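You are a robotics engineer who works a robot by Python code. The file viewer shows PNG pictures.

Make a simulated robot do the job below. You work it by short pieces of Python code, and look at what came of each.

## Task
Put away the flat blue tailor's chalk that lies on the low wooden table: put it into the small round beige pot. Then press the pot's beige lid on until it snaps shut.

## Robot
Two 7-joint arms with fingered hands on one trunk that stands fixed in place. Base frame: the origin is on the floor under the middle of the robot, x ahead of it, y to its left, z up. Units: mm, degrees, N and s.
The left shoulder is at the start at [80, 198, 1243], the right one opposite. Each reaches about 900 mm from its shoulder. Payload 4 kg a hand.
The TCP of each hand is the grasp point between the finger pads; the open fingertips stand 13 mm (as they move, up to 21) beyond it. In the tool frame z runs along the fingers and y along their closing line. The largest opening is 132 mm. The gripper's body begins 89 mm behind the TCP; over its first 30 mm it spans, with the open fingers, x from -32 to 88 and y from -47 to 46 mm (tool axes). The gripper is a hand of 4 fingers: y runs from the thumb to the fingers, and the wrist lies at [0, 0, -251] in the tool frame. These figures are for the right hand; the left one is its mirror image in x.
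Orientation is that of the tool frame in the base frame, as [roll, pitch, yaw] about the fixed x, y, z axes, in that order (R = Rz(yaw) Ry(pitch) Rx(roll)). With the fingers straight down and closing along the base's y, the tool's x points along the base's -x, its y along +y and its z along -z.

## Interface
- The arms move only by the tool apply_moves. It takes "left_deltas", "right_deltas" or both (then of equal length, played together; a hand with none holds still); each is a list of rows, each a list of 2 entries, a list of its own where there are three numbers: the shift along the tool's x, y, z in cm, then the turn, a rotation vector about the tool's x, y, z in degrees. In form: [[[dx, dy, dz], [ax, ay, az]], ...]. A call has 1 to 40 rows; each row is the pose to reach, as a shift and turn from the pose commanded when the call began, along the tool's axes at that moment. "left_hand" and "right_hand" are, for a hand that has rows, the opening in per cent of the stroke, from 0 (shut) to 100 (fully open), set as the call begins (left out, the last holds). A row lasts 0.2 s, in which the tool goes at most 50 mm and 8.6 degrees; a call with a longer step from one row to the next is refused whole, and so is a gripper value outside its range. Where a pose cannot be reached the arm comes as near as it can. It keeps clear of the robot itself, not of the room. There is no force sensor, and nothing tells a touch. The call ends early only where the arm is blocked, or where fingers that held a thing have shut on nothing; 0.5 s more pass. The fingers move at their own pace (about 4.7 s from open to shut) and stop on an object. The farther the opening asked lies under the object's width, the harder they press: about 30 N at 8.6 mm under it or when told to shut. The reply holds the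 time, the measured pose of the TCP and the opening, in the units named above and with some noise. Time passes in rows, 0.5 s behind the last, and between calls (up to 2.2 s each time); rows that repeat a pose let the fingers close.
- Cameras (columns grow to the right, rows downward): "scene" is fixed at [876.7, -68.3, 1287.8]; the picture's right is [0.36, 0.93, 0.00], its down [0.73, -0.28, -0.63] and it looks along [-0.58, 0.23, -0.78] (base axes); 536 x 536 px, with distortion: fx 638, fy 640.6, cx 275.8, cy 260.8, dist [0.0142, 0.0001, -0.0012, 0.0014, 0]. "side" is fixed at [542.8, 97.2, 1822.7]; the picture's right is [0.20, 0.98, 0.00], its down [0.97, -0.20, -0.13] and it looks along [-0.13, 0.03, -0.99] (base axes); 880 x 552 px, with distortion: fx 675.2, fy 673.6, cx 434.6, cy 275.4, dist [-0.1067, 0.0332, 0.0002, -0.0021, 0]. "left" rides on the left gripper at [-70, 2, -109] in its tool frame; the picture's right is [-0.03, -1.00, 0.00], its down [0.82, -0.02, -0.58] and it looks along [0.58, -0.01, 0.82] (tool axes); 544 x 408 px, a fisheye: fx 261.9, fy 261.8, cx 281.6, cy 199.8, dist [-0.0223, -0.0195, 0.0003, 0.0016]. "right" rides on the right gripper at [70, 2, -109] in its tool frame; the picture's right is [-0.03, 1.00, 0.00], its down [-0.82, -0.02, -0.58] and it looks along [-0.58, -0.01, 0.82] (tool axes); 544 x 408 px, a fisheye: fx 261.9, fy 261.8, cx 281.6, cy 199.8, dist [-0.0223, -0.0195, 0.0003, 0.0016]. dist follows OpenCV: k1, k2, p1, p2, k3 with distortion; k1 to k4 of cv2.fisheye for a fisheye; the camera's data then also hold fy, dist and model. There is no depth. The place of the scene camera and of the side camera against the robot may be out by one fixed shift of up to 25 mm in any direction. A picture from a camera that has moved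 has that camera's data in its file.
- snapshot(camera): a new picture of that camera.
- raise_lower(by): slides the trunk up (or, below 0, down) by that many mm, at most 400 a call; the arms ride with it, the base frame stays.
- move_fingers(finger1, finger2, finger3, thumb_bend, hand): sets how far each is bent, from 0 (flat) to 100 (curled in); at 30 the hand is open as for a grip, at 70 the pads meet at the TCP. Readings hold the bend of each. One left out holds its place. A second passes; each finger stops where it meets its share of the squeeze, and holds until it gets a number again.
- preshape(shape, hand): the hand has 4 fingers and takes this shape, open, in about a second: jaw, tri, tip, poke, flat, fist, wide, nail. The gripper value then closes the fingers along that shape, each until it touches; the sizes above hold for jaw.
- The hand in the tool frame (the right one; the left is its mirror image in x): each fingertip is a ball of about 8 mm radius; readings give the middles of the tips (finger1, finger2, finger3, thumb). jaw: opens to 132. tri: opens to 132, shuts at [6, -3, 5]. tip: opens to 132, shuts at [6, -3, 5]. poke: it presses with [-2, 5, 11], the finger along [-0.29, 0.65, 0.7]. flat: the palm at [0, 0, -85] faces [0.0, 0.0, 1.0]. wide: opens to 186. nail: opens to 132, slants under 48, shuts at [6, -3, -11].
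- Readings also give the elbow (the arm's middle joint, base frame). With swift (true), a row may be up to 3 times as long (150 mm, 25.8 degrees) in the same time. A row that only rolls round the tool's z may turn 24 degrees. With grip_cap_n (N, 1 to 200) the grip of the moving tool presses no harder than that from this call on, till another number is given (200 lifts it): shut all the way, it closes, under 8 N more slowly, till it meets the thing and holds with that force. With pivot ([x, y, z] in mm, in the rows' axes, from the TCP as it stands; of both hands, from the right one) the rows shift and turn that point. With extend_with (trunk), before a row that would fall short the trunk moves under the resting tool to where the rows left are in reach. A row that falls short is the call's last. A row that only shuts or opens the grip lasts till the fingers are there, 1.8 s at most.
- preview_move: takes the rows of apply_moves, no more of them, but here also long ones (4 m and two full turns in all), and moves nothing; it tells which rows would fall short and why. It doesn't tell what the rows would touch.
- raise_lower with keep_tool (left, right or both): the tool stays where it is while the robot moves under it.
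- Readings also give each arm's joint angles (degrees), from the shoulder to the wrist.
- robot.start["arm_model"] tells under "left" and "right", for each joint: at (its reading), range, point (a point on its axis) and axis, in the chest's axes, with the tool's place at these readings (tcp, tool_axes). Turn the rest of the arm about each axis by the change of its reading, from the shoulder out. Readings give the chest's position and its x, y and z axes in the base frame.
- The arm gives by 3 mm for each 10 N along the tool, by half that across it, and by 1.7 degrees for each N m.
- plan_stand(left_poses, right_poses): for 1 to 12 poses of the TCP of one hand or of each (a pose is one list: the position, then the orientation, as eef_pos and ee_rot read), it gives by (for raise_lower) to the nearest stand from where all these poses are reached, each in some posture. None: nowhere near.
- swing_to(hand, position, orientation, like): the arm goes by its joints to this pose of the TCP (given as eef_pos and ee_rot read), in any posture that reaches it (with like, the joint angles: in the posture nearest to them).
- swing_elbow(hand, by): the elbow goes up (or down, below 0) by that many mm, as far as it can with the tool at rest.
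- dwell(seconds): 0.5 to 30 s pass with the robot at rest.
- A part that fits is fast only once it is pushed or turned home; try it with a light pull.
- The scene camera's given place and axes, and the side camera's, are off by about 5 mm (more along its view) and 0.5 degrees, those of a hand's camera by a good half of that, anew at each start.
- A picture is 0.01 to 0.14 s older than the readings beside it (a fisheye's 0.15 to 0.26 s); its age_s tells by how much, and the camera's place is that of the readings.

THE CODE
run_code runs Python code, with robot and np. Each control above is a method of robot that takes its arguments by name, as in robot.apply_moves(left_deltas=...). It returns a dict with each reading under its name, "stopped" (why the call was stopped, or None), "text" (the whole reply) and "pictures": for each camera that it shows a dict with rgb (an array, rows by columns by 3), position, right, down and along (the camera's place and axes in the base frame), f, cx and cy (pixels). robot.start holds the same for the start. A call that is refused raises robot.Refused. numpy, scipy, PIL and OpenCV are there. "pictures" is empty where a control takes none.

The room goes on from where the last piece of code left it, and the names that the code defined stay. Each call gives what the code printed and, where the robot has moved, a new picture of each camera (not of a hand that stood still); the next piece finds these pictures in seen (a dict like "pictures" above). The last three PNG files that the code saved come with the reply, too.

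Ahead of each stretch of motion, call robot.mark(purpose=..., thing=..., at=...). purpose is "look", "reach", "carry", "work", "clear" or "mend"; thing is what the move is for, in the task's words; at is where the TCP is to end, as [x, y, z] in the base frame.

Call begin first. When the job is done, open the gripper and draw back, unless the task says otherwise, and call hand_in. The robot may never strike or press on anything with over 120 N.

Request:
begin()

```text
The code runs in /workdir/runs/start0.
clock: 0.0
left_eef_pos: [332.7, 201.2, 896.4]
left_ee_rot: [180.0, 0.0, 180.0]
left_opening: 131.9
left_shape: jaw
left_bend: [30.0, 30.0, 30.0, 30.0]
left_fingertips: [[-18.2, 73.3, 5.2], [18.1, 73.5, 4.8], [18.1, -74.1, 4.6], [-18.0, -73.2, 5.5]]
left_joint angles: [0.7, -65.1, 95.1, 86.6, 110.8, 158.4, -159.8]
left_elbow: [41.0, 198.5, 1043.8]
right_eef_pos: [374.2, -101.9, 798.4]
right_ee_rot: [180.0, 0.0, 180.0]
right_opening: 131.8
right_shape: jaw
right_bend: [30.0, 30.0, 30.0, 30.0]
right_fingertips: [[17.9, 73.9, 5.1], [-17.7, 74.0, 4.0], [-17.9, -74.6, 5.1], [18.4, -73.6, 5.6]]
right_joint angles: [-17.8, -29.7, 52.7, 91.3, 116.6, 151.9, 44.5]
right_elbow: [94.6, -194.7, 956.7]
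trunk travel left (down, up): [-652.0, 188.0]
chest position: [0.7, 0.7, 1242.8]
chest axes: [[1.0, 0.0002, -0.0008], [-0.0002, 1.0, -0.0002], [0.0008, 0.0002, 1.0]]
at 0 s; pictures: scene, right, left, side
```

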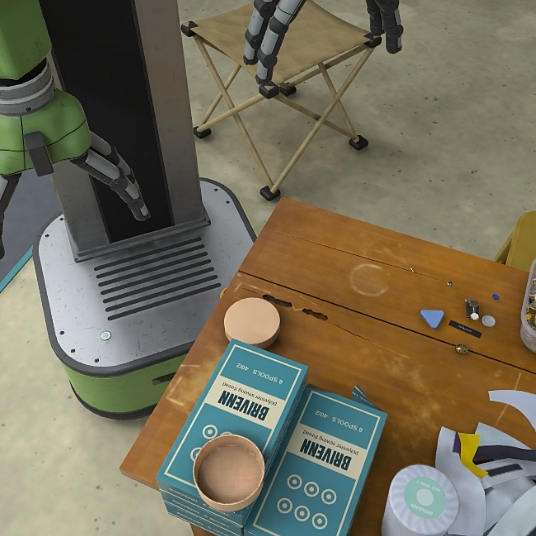

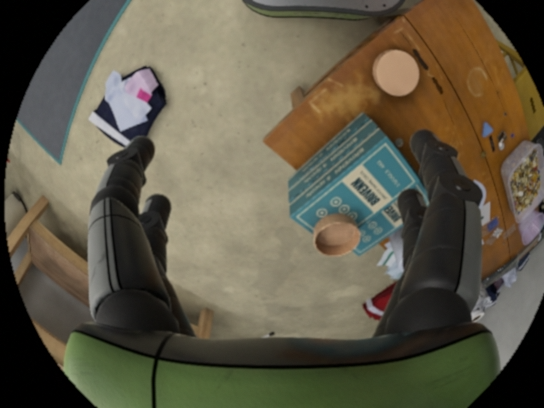

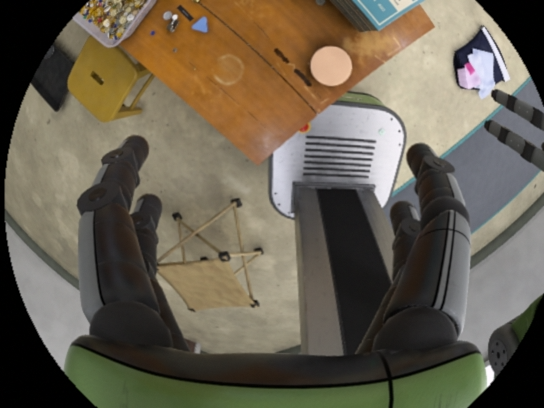

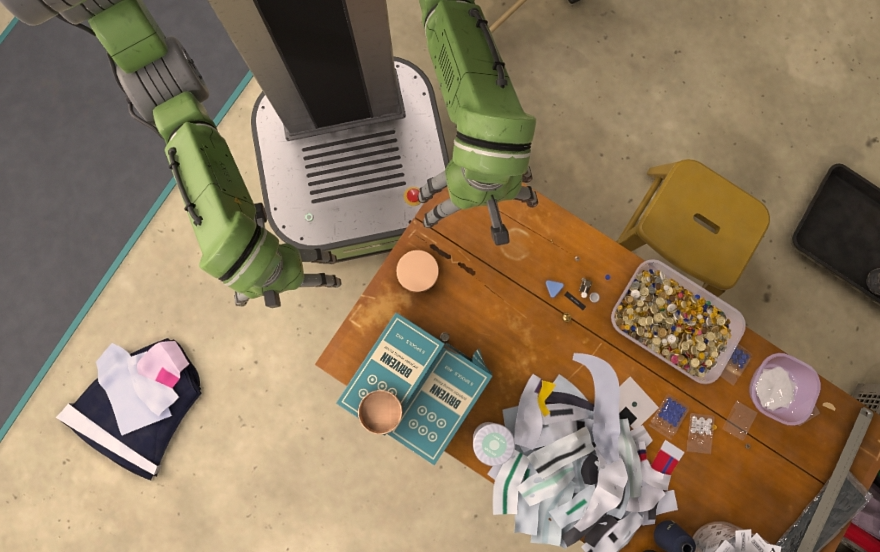

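```python
import cv2, numpy as np
from PIL import Image
S=robot.start
print(S.keys())
for k,p in S['pictures'].items():
    print(k,{a:(b if a!='rgb' else b.shape) for a,b in p.items()})
print(S['arm_model'])
def crop(p,x0,y0,x1,y1,s,name):
    im=p['rgb'][y0:y1,x0:x1]
    im=cv2.resize(im,None,fx=s,fy=s,interpolation=cv2.INTER_CUBIC)
    Image.fromarray(im).save(name)
P=S['pictures']
crop(P['scene'],400,270,520,370,8,'a.png')
crop(P['side'],520,250,640,350,8,'b.png')
crop(P['scene'],150,280,330,536,4,'c.png')
```

```text
dict_keys(['stopped', 'text', 'clock', 'left_eef_pos', 'left_ee_rot', 'left_opening', 'left_shape', 'left_bend', 'left_fingertips', 'left_joint angles', 'left_elbow', 'right_eef_pos', 'right_ee_rot', 'right_opening', 'right_shape', 'right_bend', 'right_fingertips', 'right_joint angles', 'right_elbow', 'trunk travel left (down, up)', 'chest position', 'chest axes', 'pictures', 'arm_model'])
scene {'position': array([ 876.7,  -68.3, 1287.8]), 'right': array([0.361 , 0.9326, 0.    ]), 'down': array([ 0.7267, -0.2813, -0.6268]), 'along': array([-0.5845,  0.2263, -0.7792]), 'f': 638.0, 'cx': 275.8, 'cy': 260.8, 'fy': 640.6, 'dist': array([ 0.0142,  0.0001, -0.0012,  0.0014,  0.    ]), 'model': 'radial', 'age_s': 0.081, 'rgb': (536, 536, 3)}
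right {'position': array([ 305.3, -100.2,  905.3]), 'right': array([2.580e-02, 9.997e-01, 1.000e-04]), 'down': array([ 0.8167, -0.0211,  0.5767]), 'along': array([ 0.5766, -0.0148, -0.8169]), 'f': 261.9, 'cx': 281.6, 'cy': 199.8, 'fy': 261.8, 'dist': array([-0.0223, -0.0195,  0.0003,  0.0016]), 'model': 'fisheye', 'age_s': 0.187, 'rgb': (408, 544, 3)}
left {'position': array([ 401.8,  204.2, 1006.1]), 'right': array([ 2.510e-02, -9.997e-01,  2.000e-04]), 'down': array([-0.8153, -0.0203,  0.5787]), 'along': array([-0.5785, -0.0147, -0.8156]), 'f': 261.9, 'cx': 281.6, 'cy': 199.8, 'fy': 261.8, 'dist': array([-0.0223, -0.0195,  0.0003,  0.0016]), 'model': 'fisheye', 'age_s': 0.188, 'rgb': (408, 544, 3)}
side {'position': array([ 542.8,   97.2, 1822.7]), 'right': array([0.2003, 0.9797, 0.    ]), 'down': array([ 0.9711, -0.1986, -0.1324]), 'along': array([-0.1297,  0.0265, -0.9912]), 'f': 675.2, 'cx': 434.6, 'cy': 275.4, 'fy': 673.6, 'dist': array([-0.1067,  0.0332,  0.0002, -0.0021,  0.    ]), 'model': 'radial', 'age_s': 0.072, 'rgb': (552, 880, 3)}
{'left': {'at': [0.66, -65.12, 95.11, 86.57, 110.85, 158.43, -159.79], 'range': [[-107.0, 107.0], [-66.0, 124.0], [-26.0, 95.0], [2.0, 147.0], [-164.0, 164.0], [-164.0, 164.0], [-172.0, 172.0]], 'point': [[78.9, 197.3, 100.3], [79.0, 197.3, 0.2], [-73.3, 195.6, -70.5], [41.9, 196.9, -197.9], [145.4, 198.1, -186.4], [330.9, 200.2, -93.4], [330.9, 200.2, -163.4]], 'axis': [[-0.0008, -0.0002, 1.0], [0.0115, -0.9999, -0.0002], [0.0115, -0.9999, -0.0002], [0.0115, -0.9999, -0.0002], [-0.894, -0.0102, -0.448], [-0.8132, 0.2988, 0.4995], [-0.0009, -0.0002, 1.0]], 'slides': [False, False, False, False, False, False, False], 'tcp': [331.1, 200.3, -344.8], 'tool_axes': [[-1.0, -0.0002, -0.0009], [-0.0002, 1.0, 0.0002], [0.0009, 0.0002, -1.0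]]}, 'right': {'at': [-17.84, -29.7, 52.66, 91.33, 116.63, 151.87, 44.46], 'range': [[-107.0, 107.0], [-66.0, 124.0], [-26.0, 95.0], [2.0, 147.0], [-164.0, 164.0], [-164.0, 164.0], [-172.0, 172.0]], 'point': [[78.9, -197.8, 100.2], [79.0, -197.7, 0.2], [-0.1, -223.2, -145.8], [94.0, -193.0, -286.3], [192.8, -161.2, -278.9], [372.7, -103.2, -193.3], [372.8, -103.2, -263.3]], 'axis': [[0.0008, 0.0002, -1.0], [0.3063, -0.9519, 0.0001], [0.3063, -0.9519, 0.0001], [0.3063, -0.9519, 0.0001], [0.8673, 0.2791, 0.4121], [0.6186, 0.6067, -0.4992], [0.001, 0.0007, -1.0]], 'slides': [False, False, False, False, False, False, False], 'tcp': [373.0, -103.1, -444.7], 'tool_axes': [[-1.0, 0.0001, -0.001], [0.0001, 1.0, 0.0007], [0.001, 0.0007, -1.0]]}}
at 0 s; pictures: a.png, b.png, c.png
```

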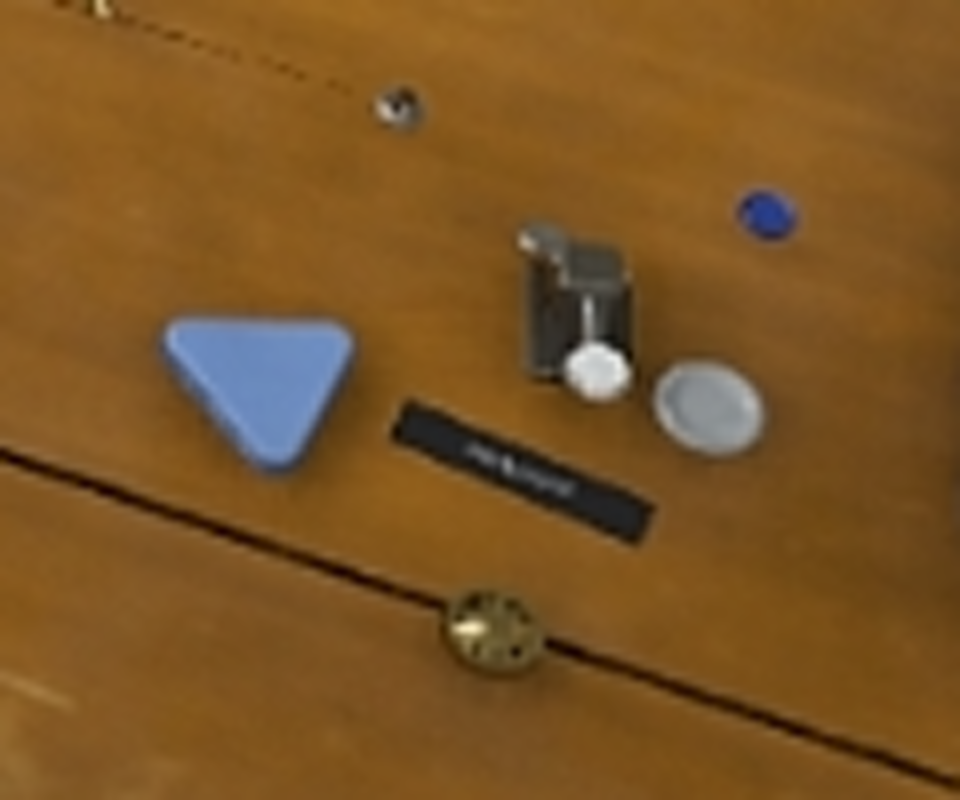

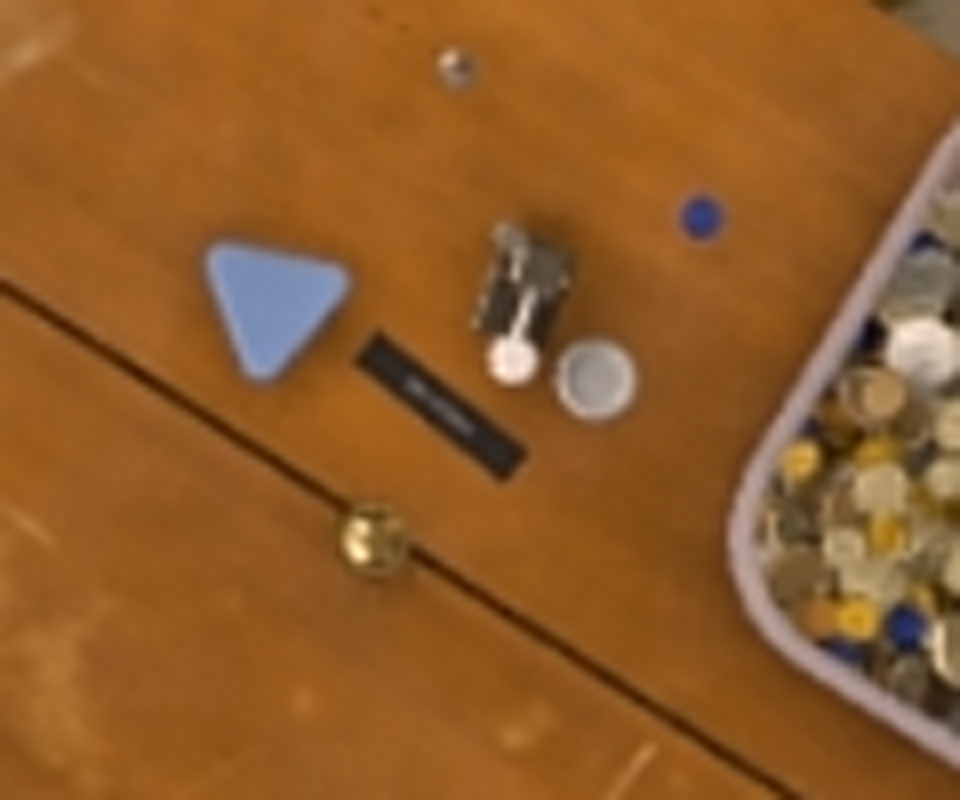

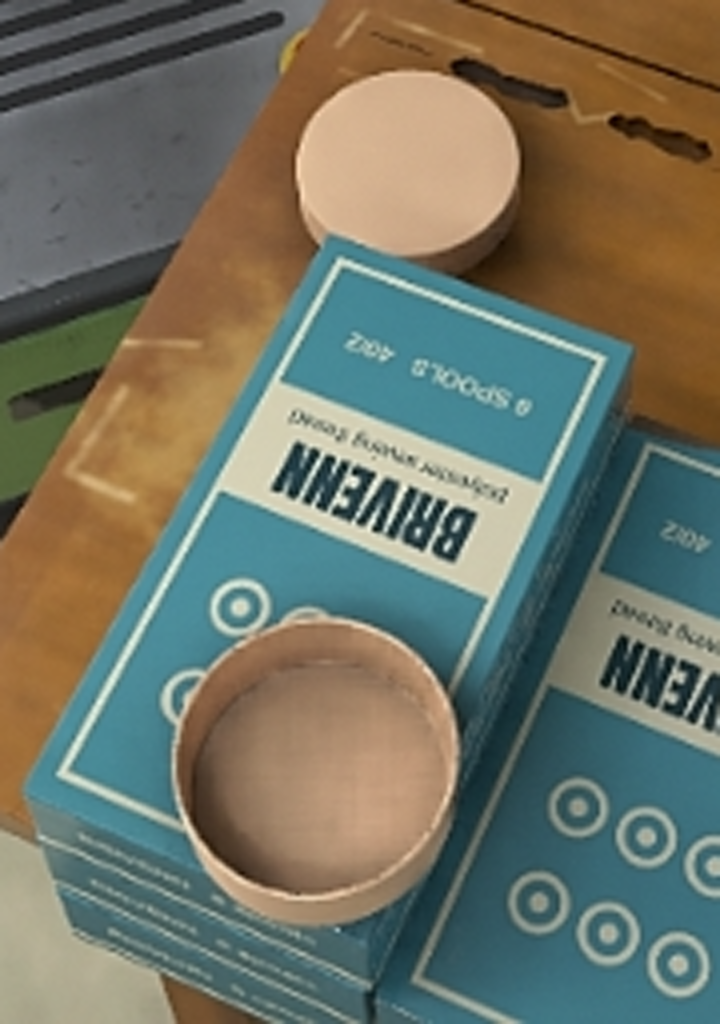

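```python
from scipy.spatial.transform import Rotation as Rot, Slerp
from scipy.optimize import least_squares
def KR(p):
    K=np.array([[p['f'],0,p['cx']],[0,p['fy'],p['cy']],[0,0,1.]])
    R=np.stack([p['right'],p['down'],p['along']],1).astype(float)
    U,_,Vt=np.linalg.svd(R); return K,U@Vt
def proj(p,X):
    X=np.atleast_2d(np.array(X,float)); K,R=KR(p)
    Xc=(X-p['position'])@R
    if p['model']=='fisheye':
        r=np.hypot(Xc[:,0],Xc[:,1]); th=np.arctan2(r,Xc[:,2]); d=p['dist']
        td=th*(1+d[0]*th**2+d[1]*th**4+d[2]*th**6+d[3]*th**8)
        s=td/np.maximum(r,1e-9)
        return np.stack([K[0,0]*Xc[:,0]*s+K[0,2],K[1,1]*Xc[:,1]*s+K[1,2]],1)
    uv,_=cv2.projectPoints(Xc.reshape(-1,1,3),np.zeros(3),np.zeros(3),K,np.array(p['dist'],float))
    return uv.reshape(-1,2)
def ray(p,uv):
    uv=np.array(uv,float).reshape(-1,1,2); K,R=KR(p)
    if p['model']=='fisheye':
        xy=(uv.reshape(-1,2)-K[:2,2])/[K[0,0],K[1,1]]; td=np.linalg.norm(xy,axis=1); d=p['dist']
        T=np.linspace(0,1.5,3000); TD=T*(1+d[0]*T**2+d[1]*T**4+d[2]*T**6+d[3]*T**8)
        th=np.interp(td,TD,T); v=np.c_[xy/np.maximum(td,1e-9)[:,None]*np.sin(th)[:,None],np.cos(th)]
    else:
        n=cv2.undistortPoints(uv,K,np.array(p['dist'],float)).reshape(-1,2)
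        v=np.c_[n,np.ones(len(n))]
    v=v@R.T
    return v/np.linalg.norm(v,axis=1)[:,None]
def onz(p,uv,z):
    v=ray(p,uv); return p['position']+v*((z-p['position'][2])/v[:,2])[:,None]
def tri(obs):
    A=np.zeros((3,3));b=np.zeros(3)
    for p,uv in obs:
        v=ray(p,uv)[0];M=np.eye(3)-np.outer(v,v);A+=M;b+=M@p['position']
    X=np.linalg.solve(A,b)
    return X,[np.round(proj(p,X)[0]-uv,1).tolist() for p,uv in obs]
def avg(cam,n=8):
    ps=[robot.snapshot(camera=cam)['pictures'][cam] for i in range(n)]
    p=dict(ps[-1]); p['rgb']=np.mean([q['rgb'] for q in ps],0).round().astype(np.uint8)
    for k in ['position','right','down','along']: p[k]=np.mean([q[k] for q in ps],0)
    return p
P0={c:avg(c,6) for c in ['scene','side','left','right']}
crop(P0['side'],320,230,510,480,4,'a.png')
crop(P0['right'],270,30,520,280,4,'b.png')
crop(P0['left'],130,0,380,170,4,'c.png')
```

```text
at 0 s; pictures: a.png, b.png, c.png
```

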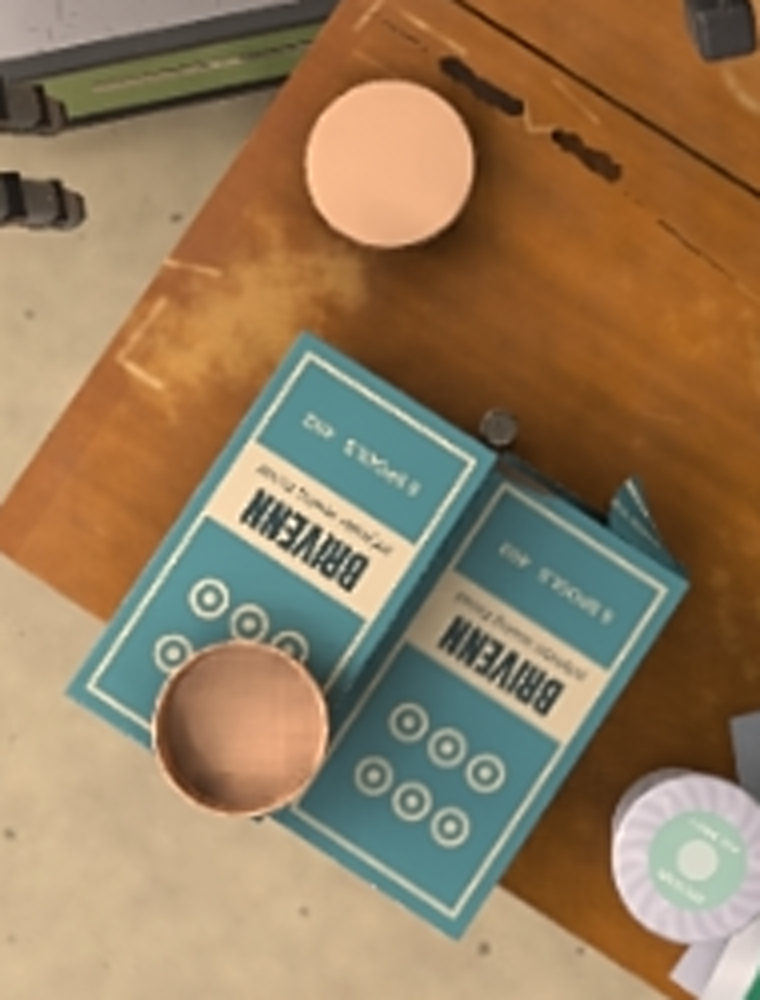

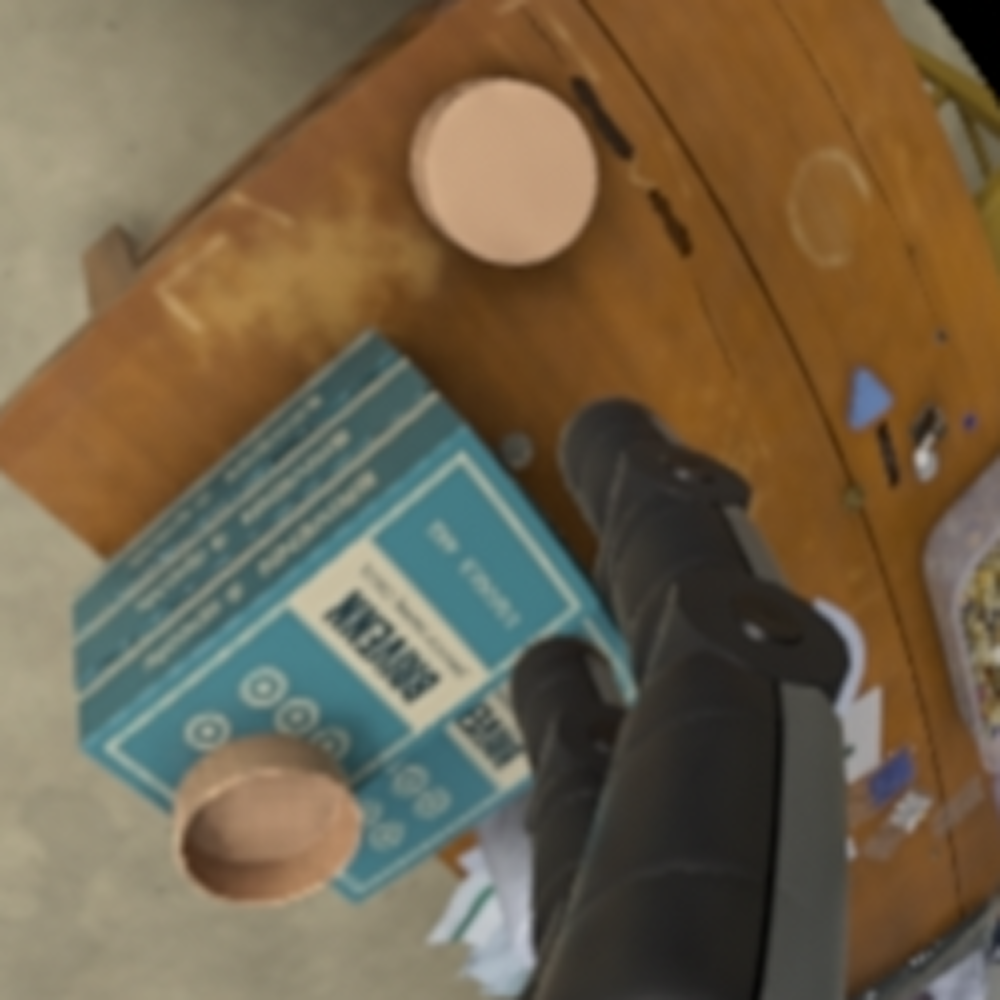

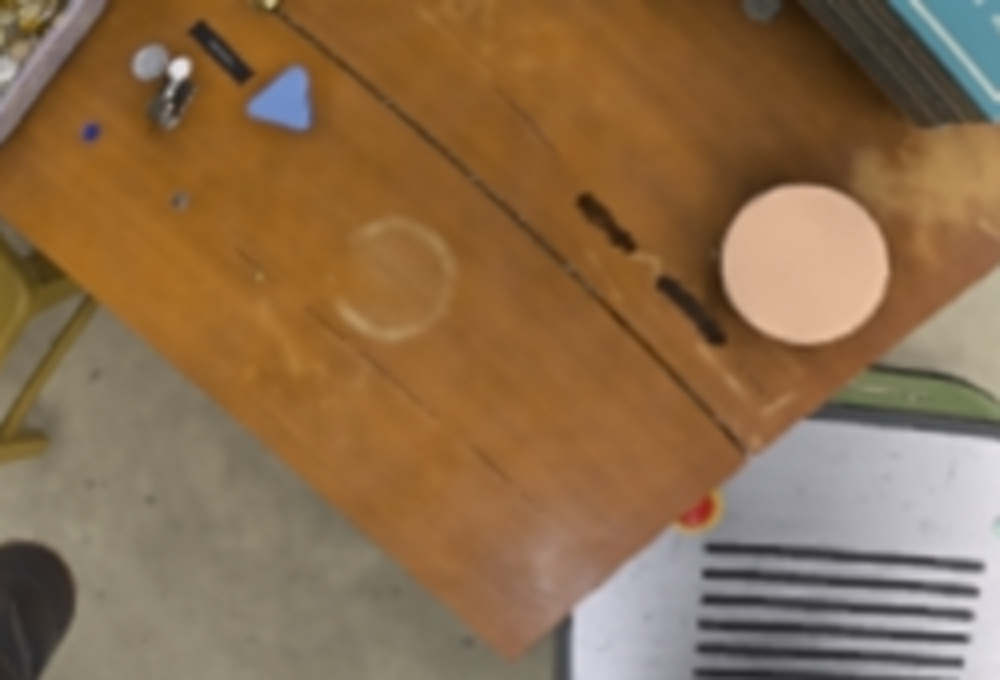

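```python
def cp(x0,y0,s,u,v): return np.array([x0+(u+.5)/s-.5,y0+(v+.5)/s-.5])
sc1=lambda u,v:cp(400,270,8,u,v); sd1=lambda u,v:cp(520,250,8,u,v); sc2=lambda u,v:cp(150,280,4,u,v)
sd2=lambda u,v:cp(320,230,4,u,v); r1=lambda u,v:cp(270,30,4,u,v); l1=lambda u,v:cp(130,0,4,u,v)
F={
'chalk':dict(scene=sc1(264,376),side=sd1(271,300),right=r1(868,399),left=l1(286,103)),
'bluebtn':dict(scene=sc1(767,214),side=sd1(701,217),right=r1(969,422),left=l1(91,131)),
'stud':dict(scene=sc1(400,107),side=sd1(457,67),right=r1(941,336),left=l1(179,201)),
'label':dict(scene=sc1(523,472),side=sd1(441,406),right=r1(888,455),left=l1(220,52)),
'lid':dict(scene=sc2(408,166),side=sd2(390,163),right=r1(511,171),left=l1(805,264)),
'pot':dict(scene=sc2(316,757),side=sd2(241,728),right=r1(270,835)),
'mark1':dict(scene=sc2(510,83),side=sd2(481,86),right=r1(603,118),left=l1(691,311)),
'mark2':dict(scene=sc2(659,137),side=sd2(587,156),right=r1(671,222),left=l1(605,223)),
'boxA':dict(scene=sc2(341,258),side=sd2(309,352),right=r1(463,455)),
'boxB':dict(scene=sc2(606,358),side=sd2(475,461),right=r1(577,605)),
'boxC':dict(scene=sc2(60,775),side=sd2(89,687),right=r1(105,747)),
}
for k,o in F.items():
    print(k)
    for cams in [('scene','side'),('left','right'),('scene','side','left','right')]:
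        ob=[(P0[c],o[c]) for c in cams if c in o]
        if len(ob)>1:
            X,e=tri(ob); print('  ',cams,X.round(1),e)
```

```text
chalk
   ('scene', 'side') [434.9 371.1 436.7] [[-0.1, -0.0], [0.1, 0.0]]
   ('left', 'right') [441.3 371.6 449.7] [[-0.3, 1.0], [-0.4, 0.8]]
   ('scene', 'side', 'left', 'right') [439.7 368.4 450.7] [[1.7, -2.1], [0.5, 1.8], [1.0, 1.5], [-0.8, 0.2]]
bluebtn
   ('scene', 'side') [436.3 487.4 435.2] [[-0.2, -0.0], [0.1, 0.1]]
   ('left', 'right') [444.4 490.2 444.8] [[-0.3, 1.4], [-0.5, 1.0]]
   ('scene', 'side', 'left', 'right') [441.6 483.3 449.7] [[1.9, -2.0], [0.5, 2.0], [1.4, 2.0], [-0.5, 0.6]]
stud
   ('scene', 'side') [384.3 433.6 432.7] [[0.1, 0.0], [-0.0, -0.0]]
   ('left', 'right') [392.3 436.8 444.3] [[-0.3, 1.3], [-0.5, 1.0]]
   ('scene', 'side', 'left', 'right') [390.3 430.5 448. ] [[2.3, -2.3], [0.7, 1.9], [1.7, 1.8], [-0.8, 0.4]]
label
   ('scene', 'side') [470.7 409.6 431.9] [[-0.2, -0.0], [0.1, 0.1]]
   ('left', 'right') [477.7 411.  443.7] [[-0.4, 1.3], [-0.5, 1.1]]
   ('scene', 'side', 'left', 'right') [475.3 406.4 446.5] [[1.8, -2.1], [0.5, 1.9], [1.2, 1.8], [-0.7, 0.5]]
lid
   ('scene', 'side') [344.1  99.  443.8] [[1.2, 0.0], [-0.9, -0.2]]
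   ('left', 'right') [351.1 102.7 459.8] [[-0.3, 0.7], [-0.3, 0.8]]
   ('scene', 'side', 'left', 'right') [349.9 100.3 457. ] [[3.0, -2.0], [0.0, 1.5], [0.6, 1.2], [-2.1, -0.3]]
pot
   ('scene', 'side') [605.1 -19.  574.9] [[1.5, 0.0], [-0.9, -0.1]]
   ('scene', 'side', 'left', 'right') [607.8 -17.4 590.3] [[2.8, -3.5], [-0.4, 1.7], [-1.7, -0.8]]
mark1
   ('scene', 'side') [311.8 154.3 429.4] [[0.9, 0.0], [-0.7, -0.1]]
   ('left', 'right') [318.5 158.5 442.2] [[-0.2, 0.7], [-0.3, 0.8]]
   ('scene', 'side', 'left', 'right') [317.2 155.5 441. ] [[2.8, -1.8], [0.5, 1.3], [1.1, 1.3], [-1.8, -0.2]]
mark2
   ('scene', 'side') [359.2 200.7 430.5] [[1.0, 0.1], [-0.8, -0.2]]
   ('left', 'right') [365.4 205.3 441.6] [[-0.3, 0.9], [-0.4, 0.9]]
   ('scene', 'side', 'left', 'right') [364.1 201.7 442.1] [[3.2, -1.8], [0.4, 1.2], [1.4, 1.6], [-1.6, 0.1]]
boxA
   ('scene', 'side') [440.7  43.9 555.2] [[1.4, 0.0], [-1.0, -0.2]]
   ('scene', 'side', 'left', 'right') [444.9  44.7 567.9] [[2.5, -2.7], [-0.5, 1.5], [-2.0, -0.9]]
boxB
   ('scene', 'side') [506.7 111.  554.9] [[0.6, 0.0], [-0.4, -0.1]]
   ('scene', 'side', 'left', 'right') [509.8 110.6 567.1] [[1.6, -2.6], [-0.2, 1.4], [-1.3, -0.8]]
boxC
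   ('scene', 'side') [573.7 -88.  550. ] [[2.2, -0.1], [-1.3, -0.1]]
   ('scene', 'side', 'left', 'right') [577.2 -85.6 565.8] [[3.2, -3.2], [-0.9, 2.0], [-1.3, -1.0]]
at 0 s; pictures: none, as the robot has not moved
```

```python
def ortho(p,c,z,half,res=0.2,off=np.zeros(3)):
    n=int(2*half/res); g=(np.arange(n)+.5)*res-half
    Y,X=np.meshgrid(g,g)   # columns: +y, rows: +x
    pts=np.stack([X.ravel()+c[0],Y.ravel()+c[1],np.full(n*n,z)],1)-off
    uv=proj(p,pts).astype(np.float32).reshape(n,n,2)
    return cv2.remap(p['rgb'],uv[...,0],uv[...,1],cv2.INTER_CUBIC)
def grid(im,half,res=0.2,step=10):
    im=im.copy(); n=im.shape[0]
    for a in np.arange(-(half//step)*step,half+1,step):
        for b in np.arange(-(half//step)*step,half+1,step):
            cv2.circle(im,(int((a+half)/res),int((b+half)/res)),3 if a==0 and b==0 else 1,(255,0,0) if a==0 and b==0 else (255,255,255),-1)
    return im
a=grid(ortho(P0['scene'],[434.9,371.1],436.7,50),50); b=grid(ortho(P0['side'],[434.9,371.1],436.7,50),50);c=grid(ortho(P0['left'],[441.3,371.6],449.7,50),50)
Image.fromarray(np.hstack([a,b,c])).save('a.png')
a=grid(ortho(P0['scene'],[344.1,99],443.8,60,.25),60,.25); b=grid(ortho(P0['side'],[344.1,99],443.8,60,.25),60,.25);c=grid(ortho(P0['right'],[351.1,102.7],459.8,60,.25),60,.25)
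Image.fromarray(np.hstack([a,b,c])).save('b.png')
a=grid(ortho(P0['scene'],[605.1,-19],574.9,60,.25),60,.25); b=grid(ortho(P0['side'],[605.1,-19],574.9,60,.25),60,.25);c=grid(ortho(P0['right'],[607.8,-17.4],590,60,.25),60,.25)
Image.fromarray(np.hstack([a,b,c])).save('c.png')
```

```text
at 0 s; pictures: a.png, b.png, c.png
```

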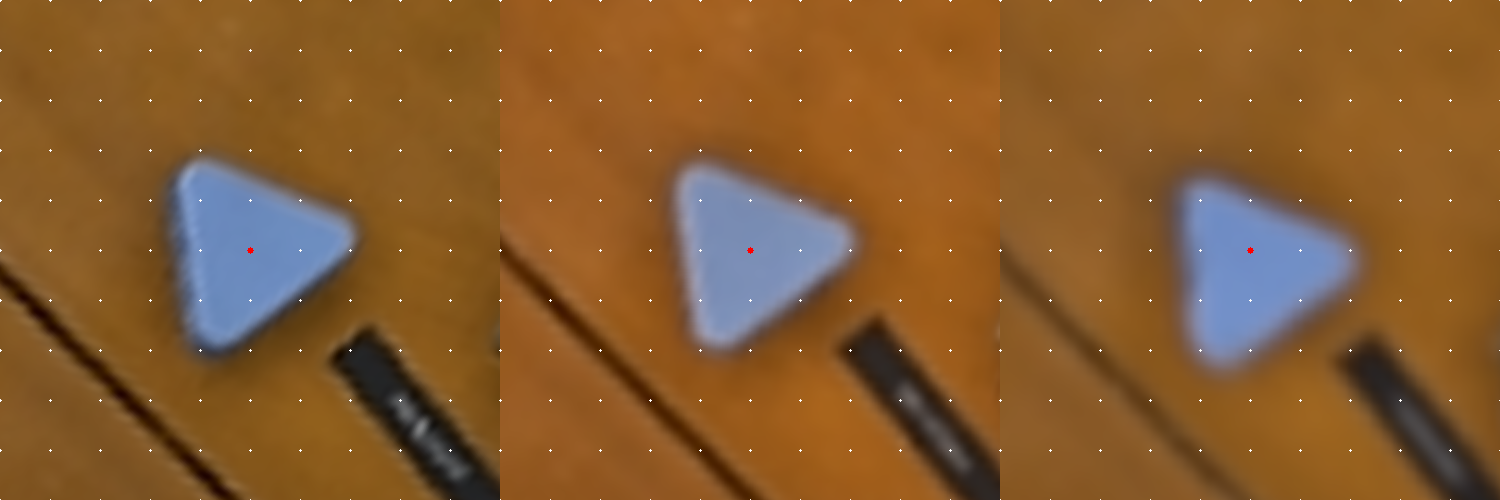

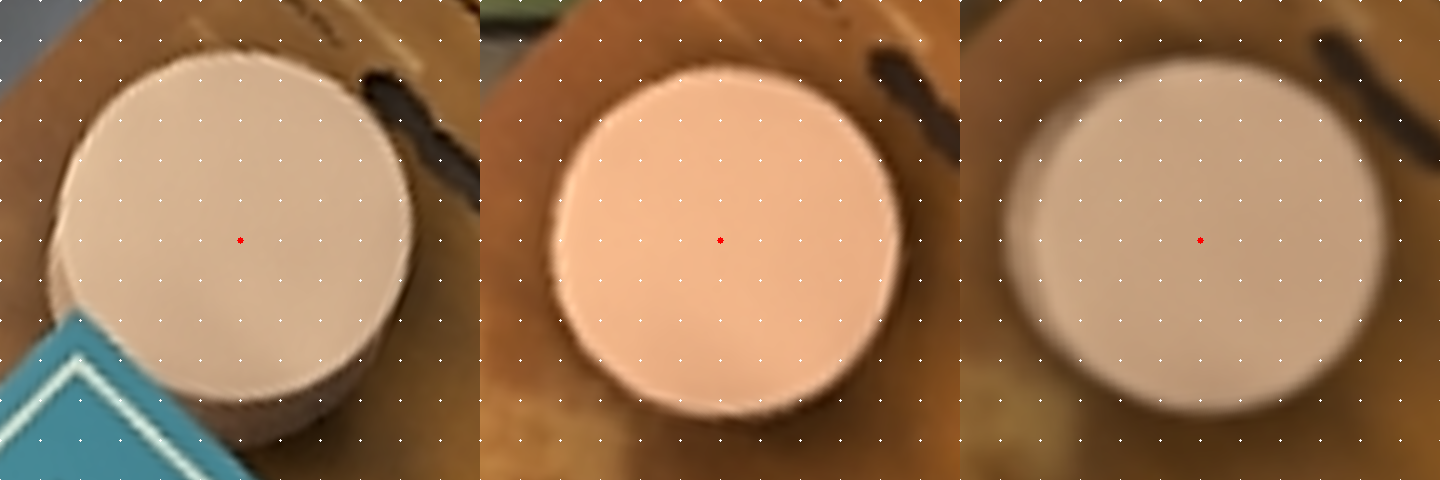

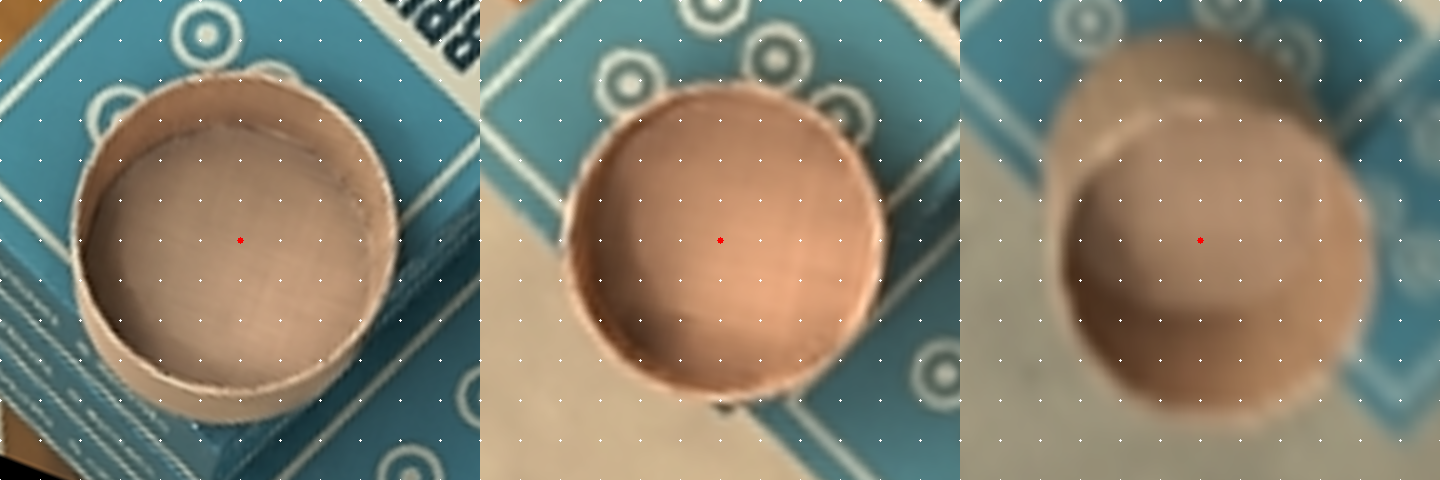

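```python
# refined centres from the ortho views
def o2px(p,c,z,half,res,u,v): return proj(p,[c[0]+v*res-half,c[1]+u*res-half,z])[0]
F['lid']['scene']=o2px(P0['scene'],[344.1,99],443.8,60,.25,236,226)
F['lid']['side']=o2px(P0['side'],[344.1,99],443.8,60,.25,726.5-480,241)
F['lid']['right']=o2px(P0['right'],[351.1,102.7],459.8,60,.25,1210-960,236)
F['pot']['scene']=o2px(P0['scene'],[605.1,-19],574.9,60,.25,236,234)
F['pot']['side']=o2px(P0['side'],[605.1,-19],574.9,60,.25,725-480,243)
F['pot']['right']=o2px(P0['right'],[607.8,-17.4],590,60,.25,1217-960,260)
for k in ['lid','pot']:
    o=F[k]
    for cams in [('scene','side'),('left','right')]:
        ob=[(P0[c],o[c]) for c in cams if c in o]
        if len(ob)>1:
            X,e=tri(ob); print(k,cams,X.round(1),e)
def adj(p,d):
    q=dict(p); R=Rot.from_rotvec(np.radians(d[3:])).as_matrix()
    q['position']=p['position']+d[:3]
    for k in ['right','down','along']: q[k]=R@p[k]
    return q
names=list(F); cams=['scene','side','left','right']
def unpack(x):
    D={c:x[6*i:6*i+6].copy() for i,c in enumerate(cams)}
    for c in cams[:2]: D[c][:3]+=x[24:27]
    return D,x[27:].reshape(-1,3)
def res(x):
    D,X=unpack(x); r=[]
    for c in cams:
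        q=adj(P0[c],D[c])
        for i,k in enumerate(names):
            if c in F[k]: r+=list((proj(q,X[i])[0]-F[k][c])/0.35)
    sig=np.r_[[3,3,4,.3,.3,.3]*2,[1.7,1.7,2.2,.17,.17,.17]*2,[12]*3]
    return np.r_[r,x[:27]/sig]
x0=np.r_[np.zeros(27),np.concatenate([tri([(P0[c],u) for c,u in F[k].items()])[0] for k in names])]
sol=least_squares(res,x0); D0,X0=unpack(sol.x)
print(sol.cost,{c:d.round(2) for c,d in D0.items()})
for k,x in zip(names,X0): print(k,x.round(1))
Q0={c:adj(P0[c],D0[c]) for c in cams}
a=grid(ortho(Q0['side'],[500,100],442,300,.7),300,.7,50); b=grid(ortho(Q0['side'],[500,100],566,300,.7),300,.7,50)
pc=X0[names.index('pot')]
for im in (a,b): cv2.circle(im,(int((pc[1]-100+300)/.7),int((pc[0]-500+300)/.7)),int(40/.7),(255,0,0),1)
Image.fromarray(np.hstack([a,b])).save('a.png')
```

```text
lid ('scene', 'side') [344.3  98.8 448.4] [[1.2, 0.0], [-0.9, -0.2]]
lid ('left', 'right') [351.4 103.3 462.9] [[-0.3, 0.7], [-0.3, 0.8]]
pot ('scene', 'side') [605.2 -18.8 577.7] [[1.3, 0.0], [-0.8, -0.1]]
12.675225567589944 {'scene': array([-0.78,  3.28, -3.35,  0.1 ,  0.26, -0.38]), 'side': array([ 1.66,  2.04,  5.02, -0.05, -0.14, -0.21]), 'left': array([-0.97, -0.65,  0.35, -0.06,  0.08,  0.25]), 'right': array([ 0.97,  0.6 , -0.38, -0.01, -0.18, -0.11])}
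chalk [441.6 370.1 452.1]
bluebtn [443.5 485.4 449.8]
stud [392.1 432.4 448.6]
label [477.1 408.1 447.3]
lid [352.1 101.9 466.7]
pot [609.1 -15.3 596.5]
mark1 [319.6 156.8 446.5]
mark2 [366.  202.7 446.5]
boxA [447.   47.  571.2]
boxB [512.1 112.8 570. ]
boxC [578.1 -83.2 570.2]
at 0 s; pictures: a.png
```

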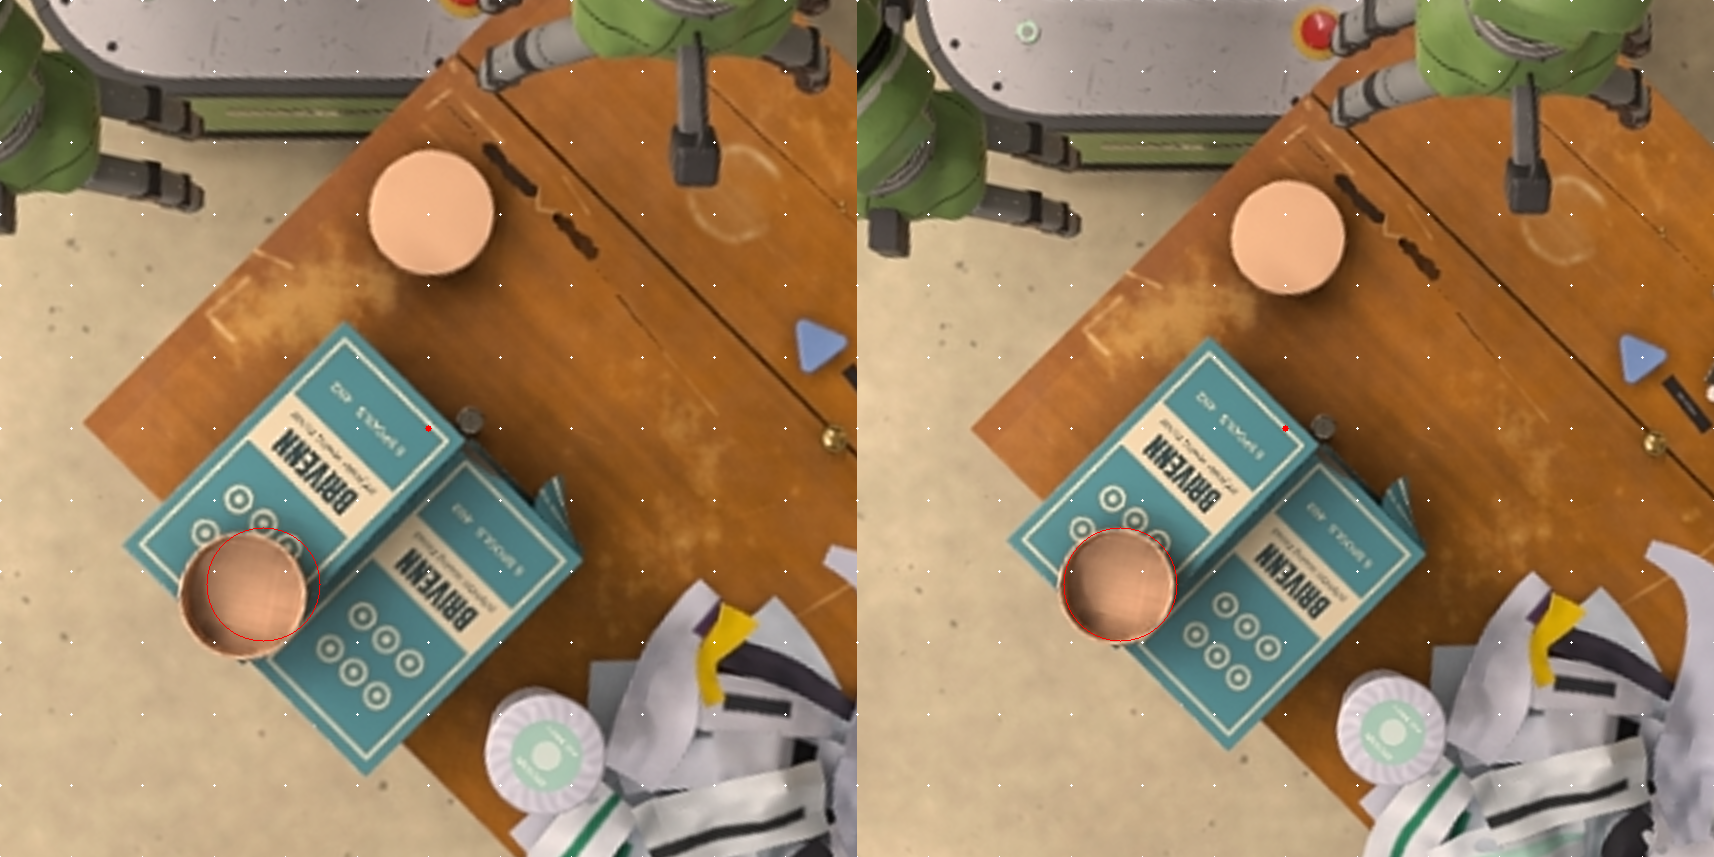

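```python
poses=[[441,370,450,180,0,-112],[441,370,600,180,0,-112],[609,-15,680,180,0,-150],[609,-15,575,180,0,-150],[352,102,460,180,0,-150],[352,102,660,180,0,-150]]
r=robot.plan_stand(left_poses=poses); print(r['text'])
r=robot.snapshot(camera='left'); print(r.keys(), r['text'])
import inspect
print([m for m in dir(robot) if not m.startswith('_')])
AM=S['arm_model']['left']
def fk(q,AM=AM):
    T=np.eye(4); pts=[]
    for i in range(7):
        ax=np.array(AM['axis'][i]);ax/=np.linalg.norm(ax);pt=np.array(AM['point'][i])
        pts.append(T[:3,:3]@pt+T[:3,3])
        R=Rot.from_rotvec(ax*np.radians(q[i]-AM['at'][i])).as_matrix()
        M=np.eye(4);M[:3,:3]=R;M[:3,3]=pt-R@pt;T=T@M
    return T[:3,:3]@np.array(AM['tcp'])+T[:3,3],T[:3,:3]@np.array(AM['tool_axes']).T,np.array(pts)
def RR(rpy): return Rot.from_euler('xyz',rpy,degrees=True).as_matrix()
lo,hi=np.array(AM['range']).T
def ik(p,R,q0,cz):
    def f(q):
        a,b,_=fk(q); return np.r_[a+[0.7,0.7,cz]-p,Rot.from_matrix(b@R.T).as_rotvec()*300,(q-q0)*0.01]
    s=least_squares(f,np.clip(q0,lo+1,hi-1),bounds=(lo,hi)); return s.x,np.linalg.norm(s.fun[:6])
for dz in [-150,-200,-250,-300]:
    print(dz)
    q=np.array([0,-30,50,90,115,152,-130.])
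    for p in poses:
        qq,e=ik(np.array(p[:3]),RR(p[3:]),q,1243+dz); print('  ',p[:3],qq.round(0),round(e,1))
```

```text
by: -200.0
dict_keys(['stopped', 'text', 'taken', 'pictures']) taken
['Refused', 'start']
-150
   [441, 370, 450] [ 25.   3.  19.  60. 150.  98. -77.] 0.0
   [441, 370, 600] [ 25.  -5.  34.  78. 129. 136. -99.] 0.0
   [609, -15, 680] [-22.  39.  17.  47. 134. 129. -84.] 0.0
   [609, -15, 575] [-22.  45.   4.  34. 149. 101. -69.] 0.0
   [352, 102, 460] [-19. -21.  26.  81. 148. 103. -73.] 0.0
   [352, 102, 660] [ -19.  -32.   51.   98.  109.  161. -112.] 0.0
-200
   [441, 370, 450] [ 25.  -1.  24.  68. 144. 110. -83.] 0.0
   [441, 370, 600] [  25.   -6.   41.   79.  117.  152. -111.] 0.0
   [609, -15, 680] [-22.  40.  21.  49. 125. 141. -93.] 0.0
   [609, -15, 575] [-22.  40.  12.  42. 142. 115. -76.] 0.0
   [352, 102, 460] [-19. -24.  29.  89. 142. 115. -79.] 0.0
   [352, 102, 660] [ -19.  -44.   76.   86.  106.  164. -115.] 0.0
-250
   [441, 370, 450] [ 25.  -4.  29.  74. 137. 123. -90.] 0.0
   [441, 370, 600] [  25.  -12.   58.   71.  106.  163. -121.] 0.0
   [609, -15, 680] [ -22.   41.   25.   49.  114.  155. -104.] 0.0
   [609, -15, 575] [-22.  39.  16.  47. 134. 128. -84.] 0.0
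   [352, 102, 460] [-19. -26.  33.  95. 134. 129. -87.] 0.0
   [352, 102, 660] [ -19.  -54.   95.   78.  106.  164. -115.] 5.9
-300
   [441, 370, 450] [ 25.  -5.  34.  78. 129. 136. -99.] 0.0
   [441, 370, 600] [  25.  -18.   81.   55.  106.  164. -122.] 0.0
   [609, -15, 680] [ -22.   42.   36.   40.  106.  164. -112.] 0.0
   [609, -15, 575] [-22.  40.  20.  49. 126. 140. -92.] 0.0
   [352, 102, 460] [-19. -27.  38. 100. 123. 144. -98.] 0.0
   [352, 102, 660] [ -19.  -58.   95.   86.  106.  164. -115.] 41.5
at 0 s; pictures: scene, side
```

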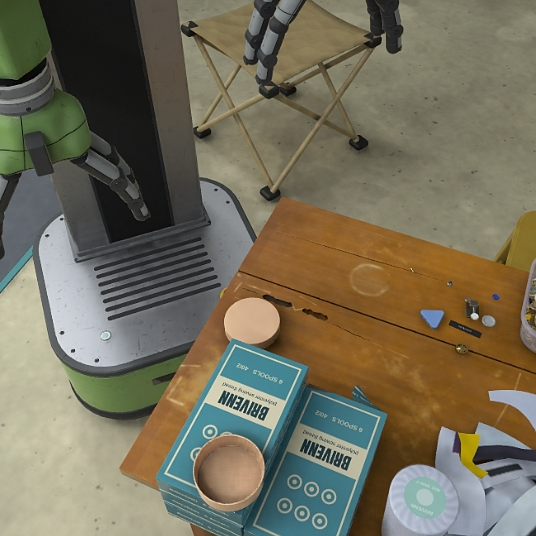

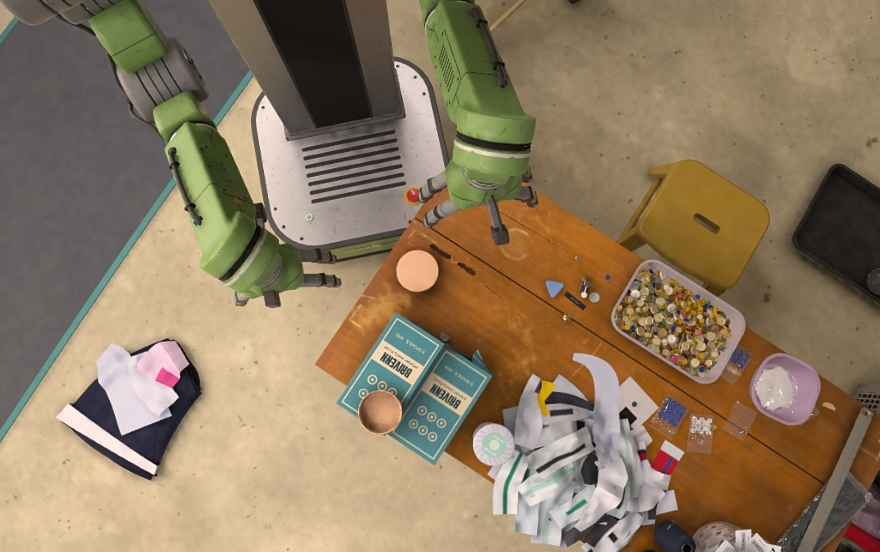

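```python
def show(r):
    print({k:r[k] for k in ['stopped','clock','left_eef_pos','left_ee_rot','left_opening','left_shape','left_bend','left_fingertips','left_joint angles','chest position'] if k in r})
robot.mark(purpose='reach',thing="blue tailor's chalk",at=[441,370,450])
r=robot.raise_lower(by=-200); show(r)
L1=avg('left',6); R1=avg('right',4); r_L1=r
r=robot.preshape(shape='nail',hand='left'); print(r['text'])
```

```text
{'stopped': None, 'clock': 2.9, 'left_eef_pos': [331.7, 200.1, 697.4], 'left_ee_rot': [180.0, -0.1, 180.0], 'left_opening': 131.9, 'left_shape': 'jaw', 'left_bend': [30.0, 30.0, 30.0, 30.0], 'left_fingertips': [[-18.2, 73.3, 5.2], [18.1, 73.5, 4.8], [18.1, -74.1, 4.6], [-18.0, -73.2, 5.5]], 'left_joint angles': [0.8, -64.1, 93.7, 87.2, 110.3, 159.0, -160.4], 'chest position': [0.5, -0.7, 1045.4]}
clock: 3.8
left_eef_pos: [331.7, 200.1, 697.2]
left_ee_rot: [180.0, -0.1, 180.0]
left_opening: 131.9
left_shape: nail
left_bend: [30.0, 30.0, 30.0, 30.0]
left_fingertips: [[-18.2, 73.3, 5.2], [18.1, 73.5, 4.8], [18.1, -74.1, 4.6], [-18.0, -73.2, 5.5]]
left_joint angles: [0.8, -64.1, 93.6, 87.2, 110.3, 159.0, -160.4]
left_elbow: [43.4, 197.7, 843.4]
right_eef_pos: [375.0, -102.6, 597.0]
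right_ee_rot: [180.0, -0.1, 180.0]
right_opening: 131.8
right_shape: jaw
right_bend: [30.0, 30.0, 30.0, 30.0]
right_fingertips: [[17.9, 73.9, 5.1], [-17.7, 74.0, 4.0], [-17.9, -74.6, 5.1], [18.4, -73.6, 5.6]]
right_joint angles: [-17.8, -28.3, 50.2, 92.5, 116.3, 152.3, 44.0]
right_elbow: [94.4, -194.8, 753.7]
trunk travel left (down, up): [-452.0, 388.0]
chest position: [0.6, -0.7, 1045.5]
chest axes: [[1.0, 0.0, -0.0008], [0.0, 1.0, -0.0002], [0.0008, 0.0002, 1.0]]
at 4 s; pictures: scene, right, left, side
```

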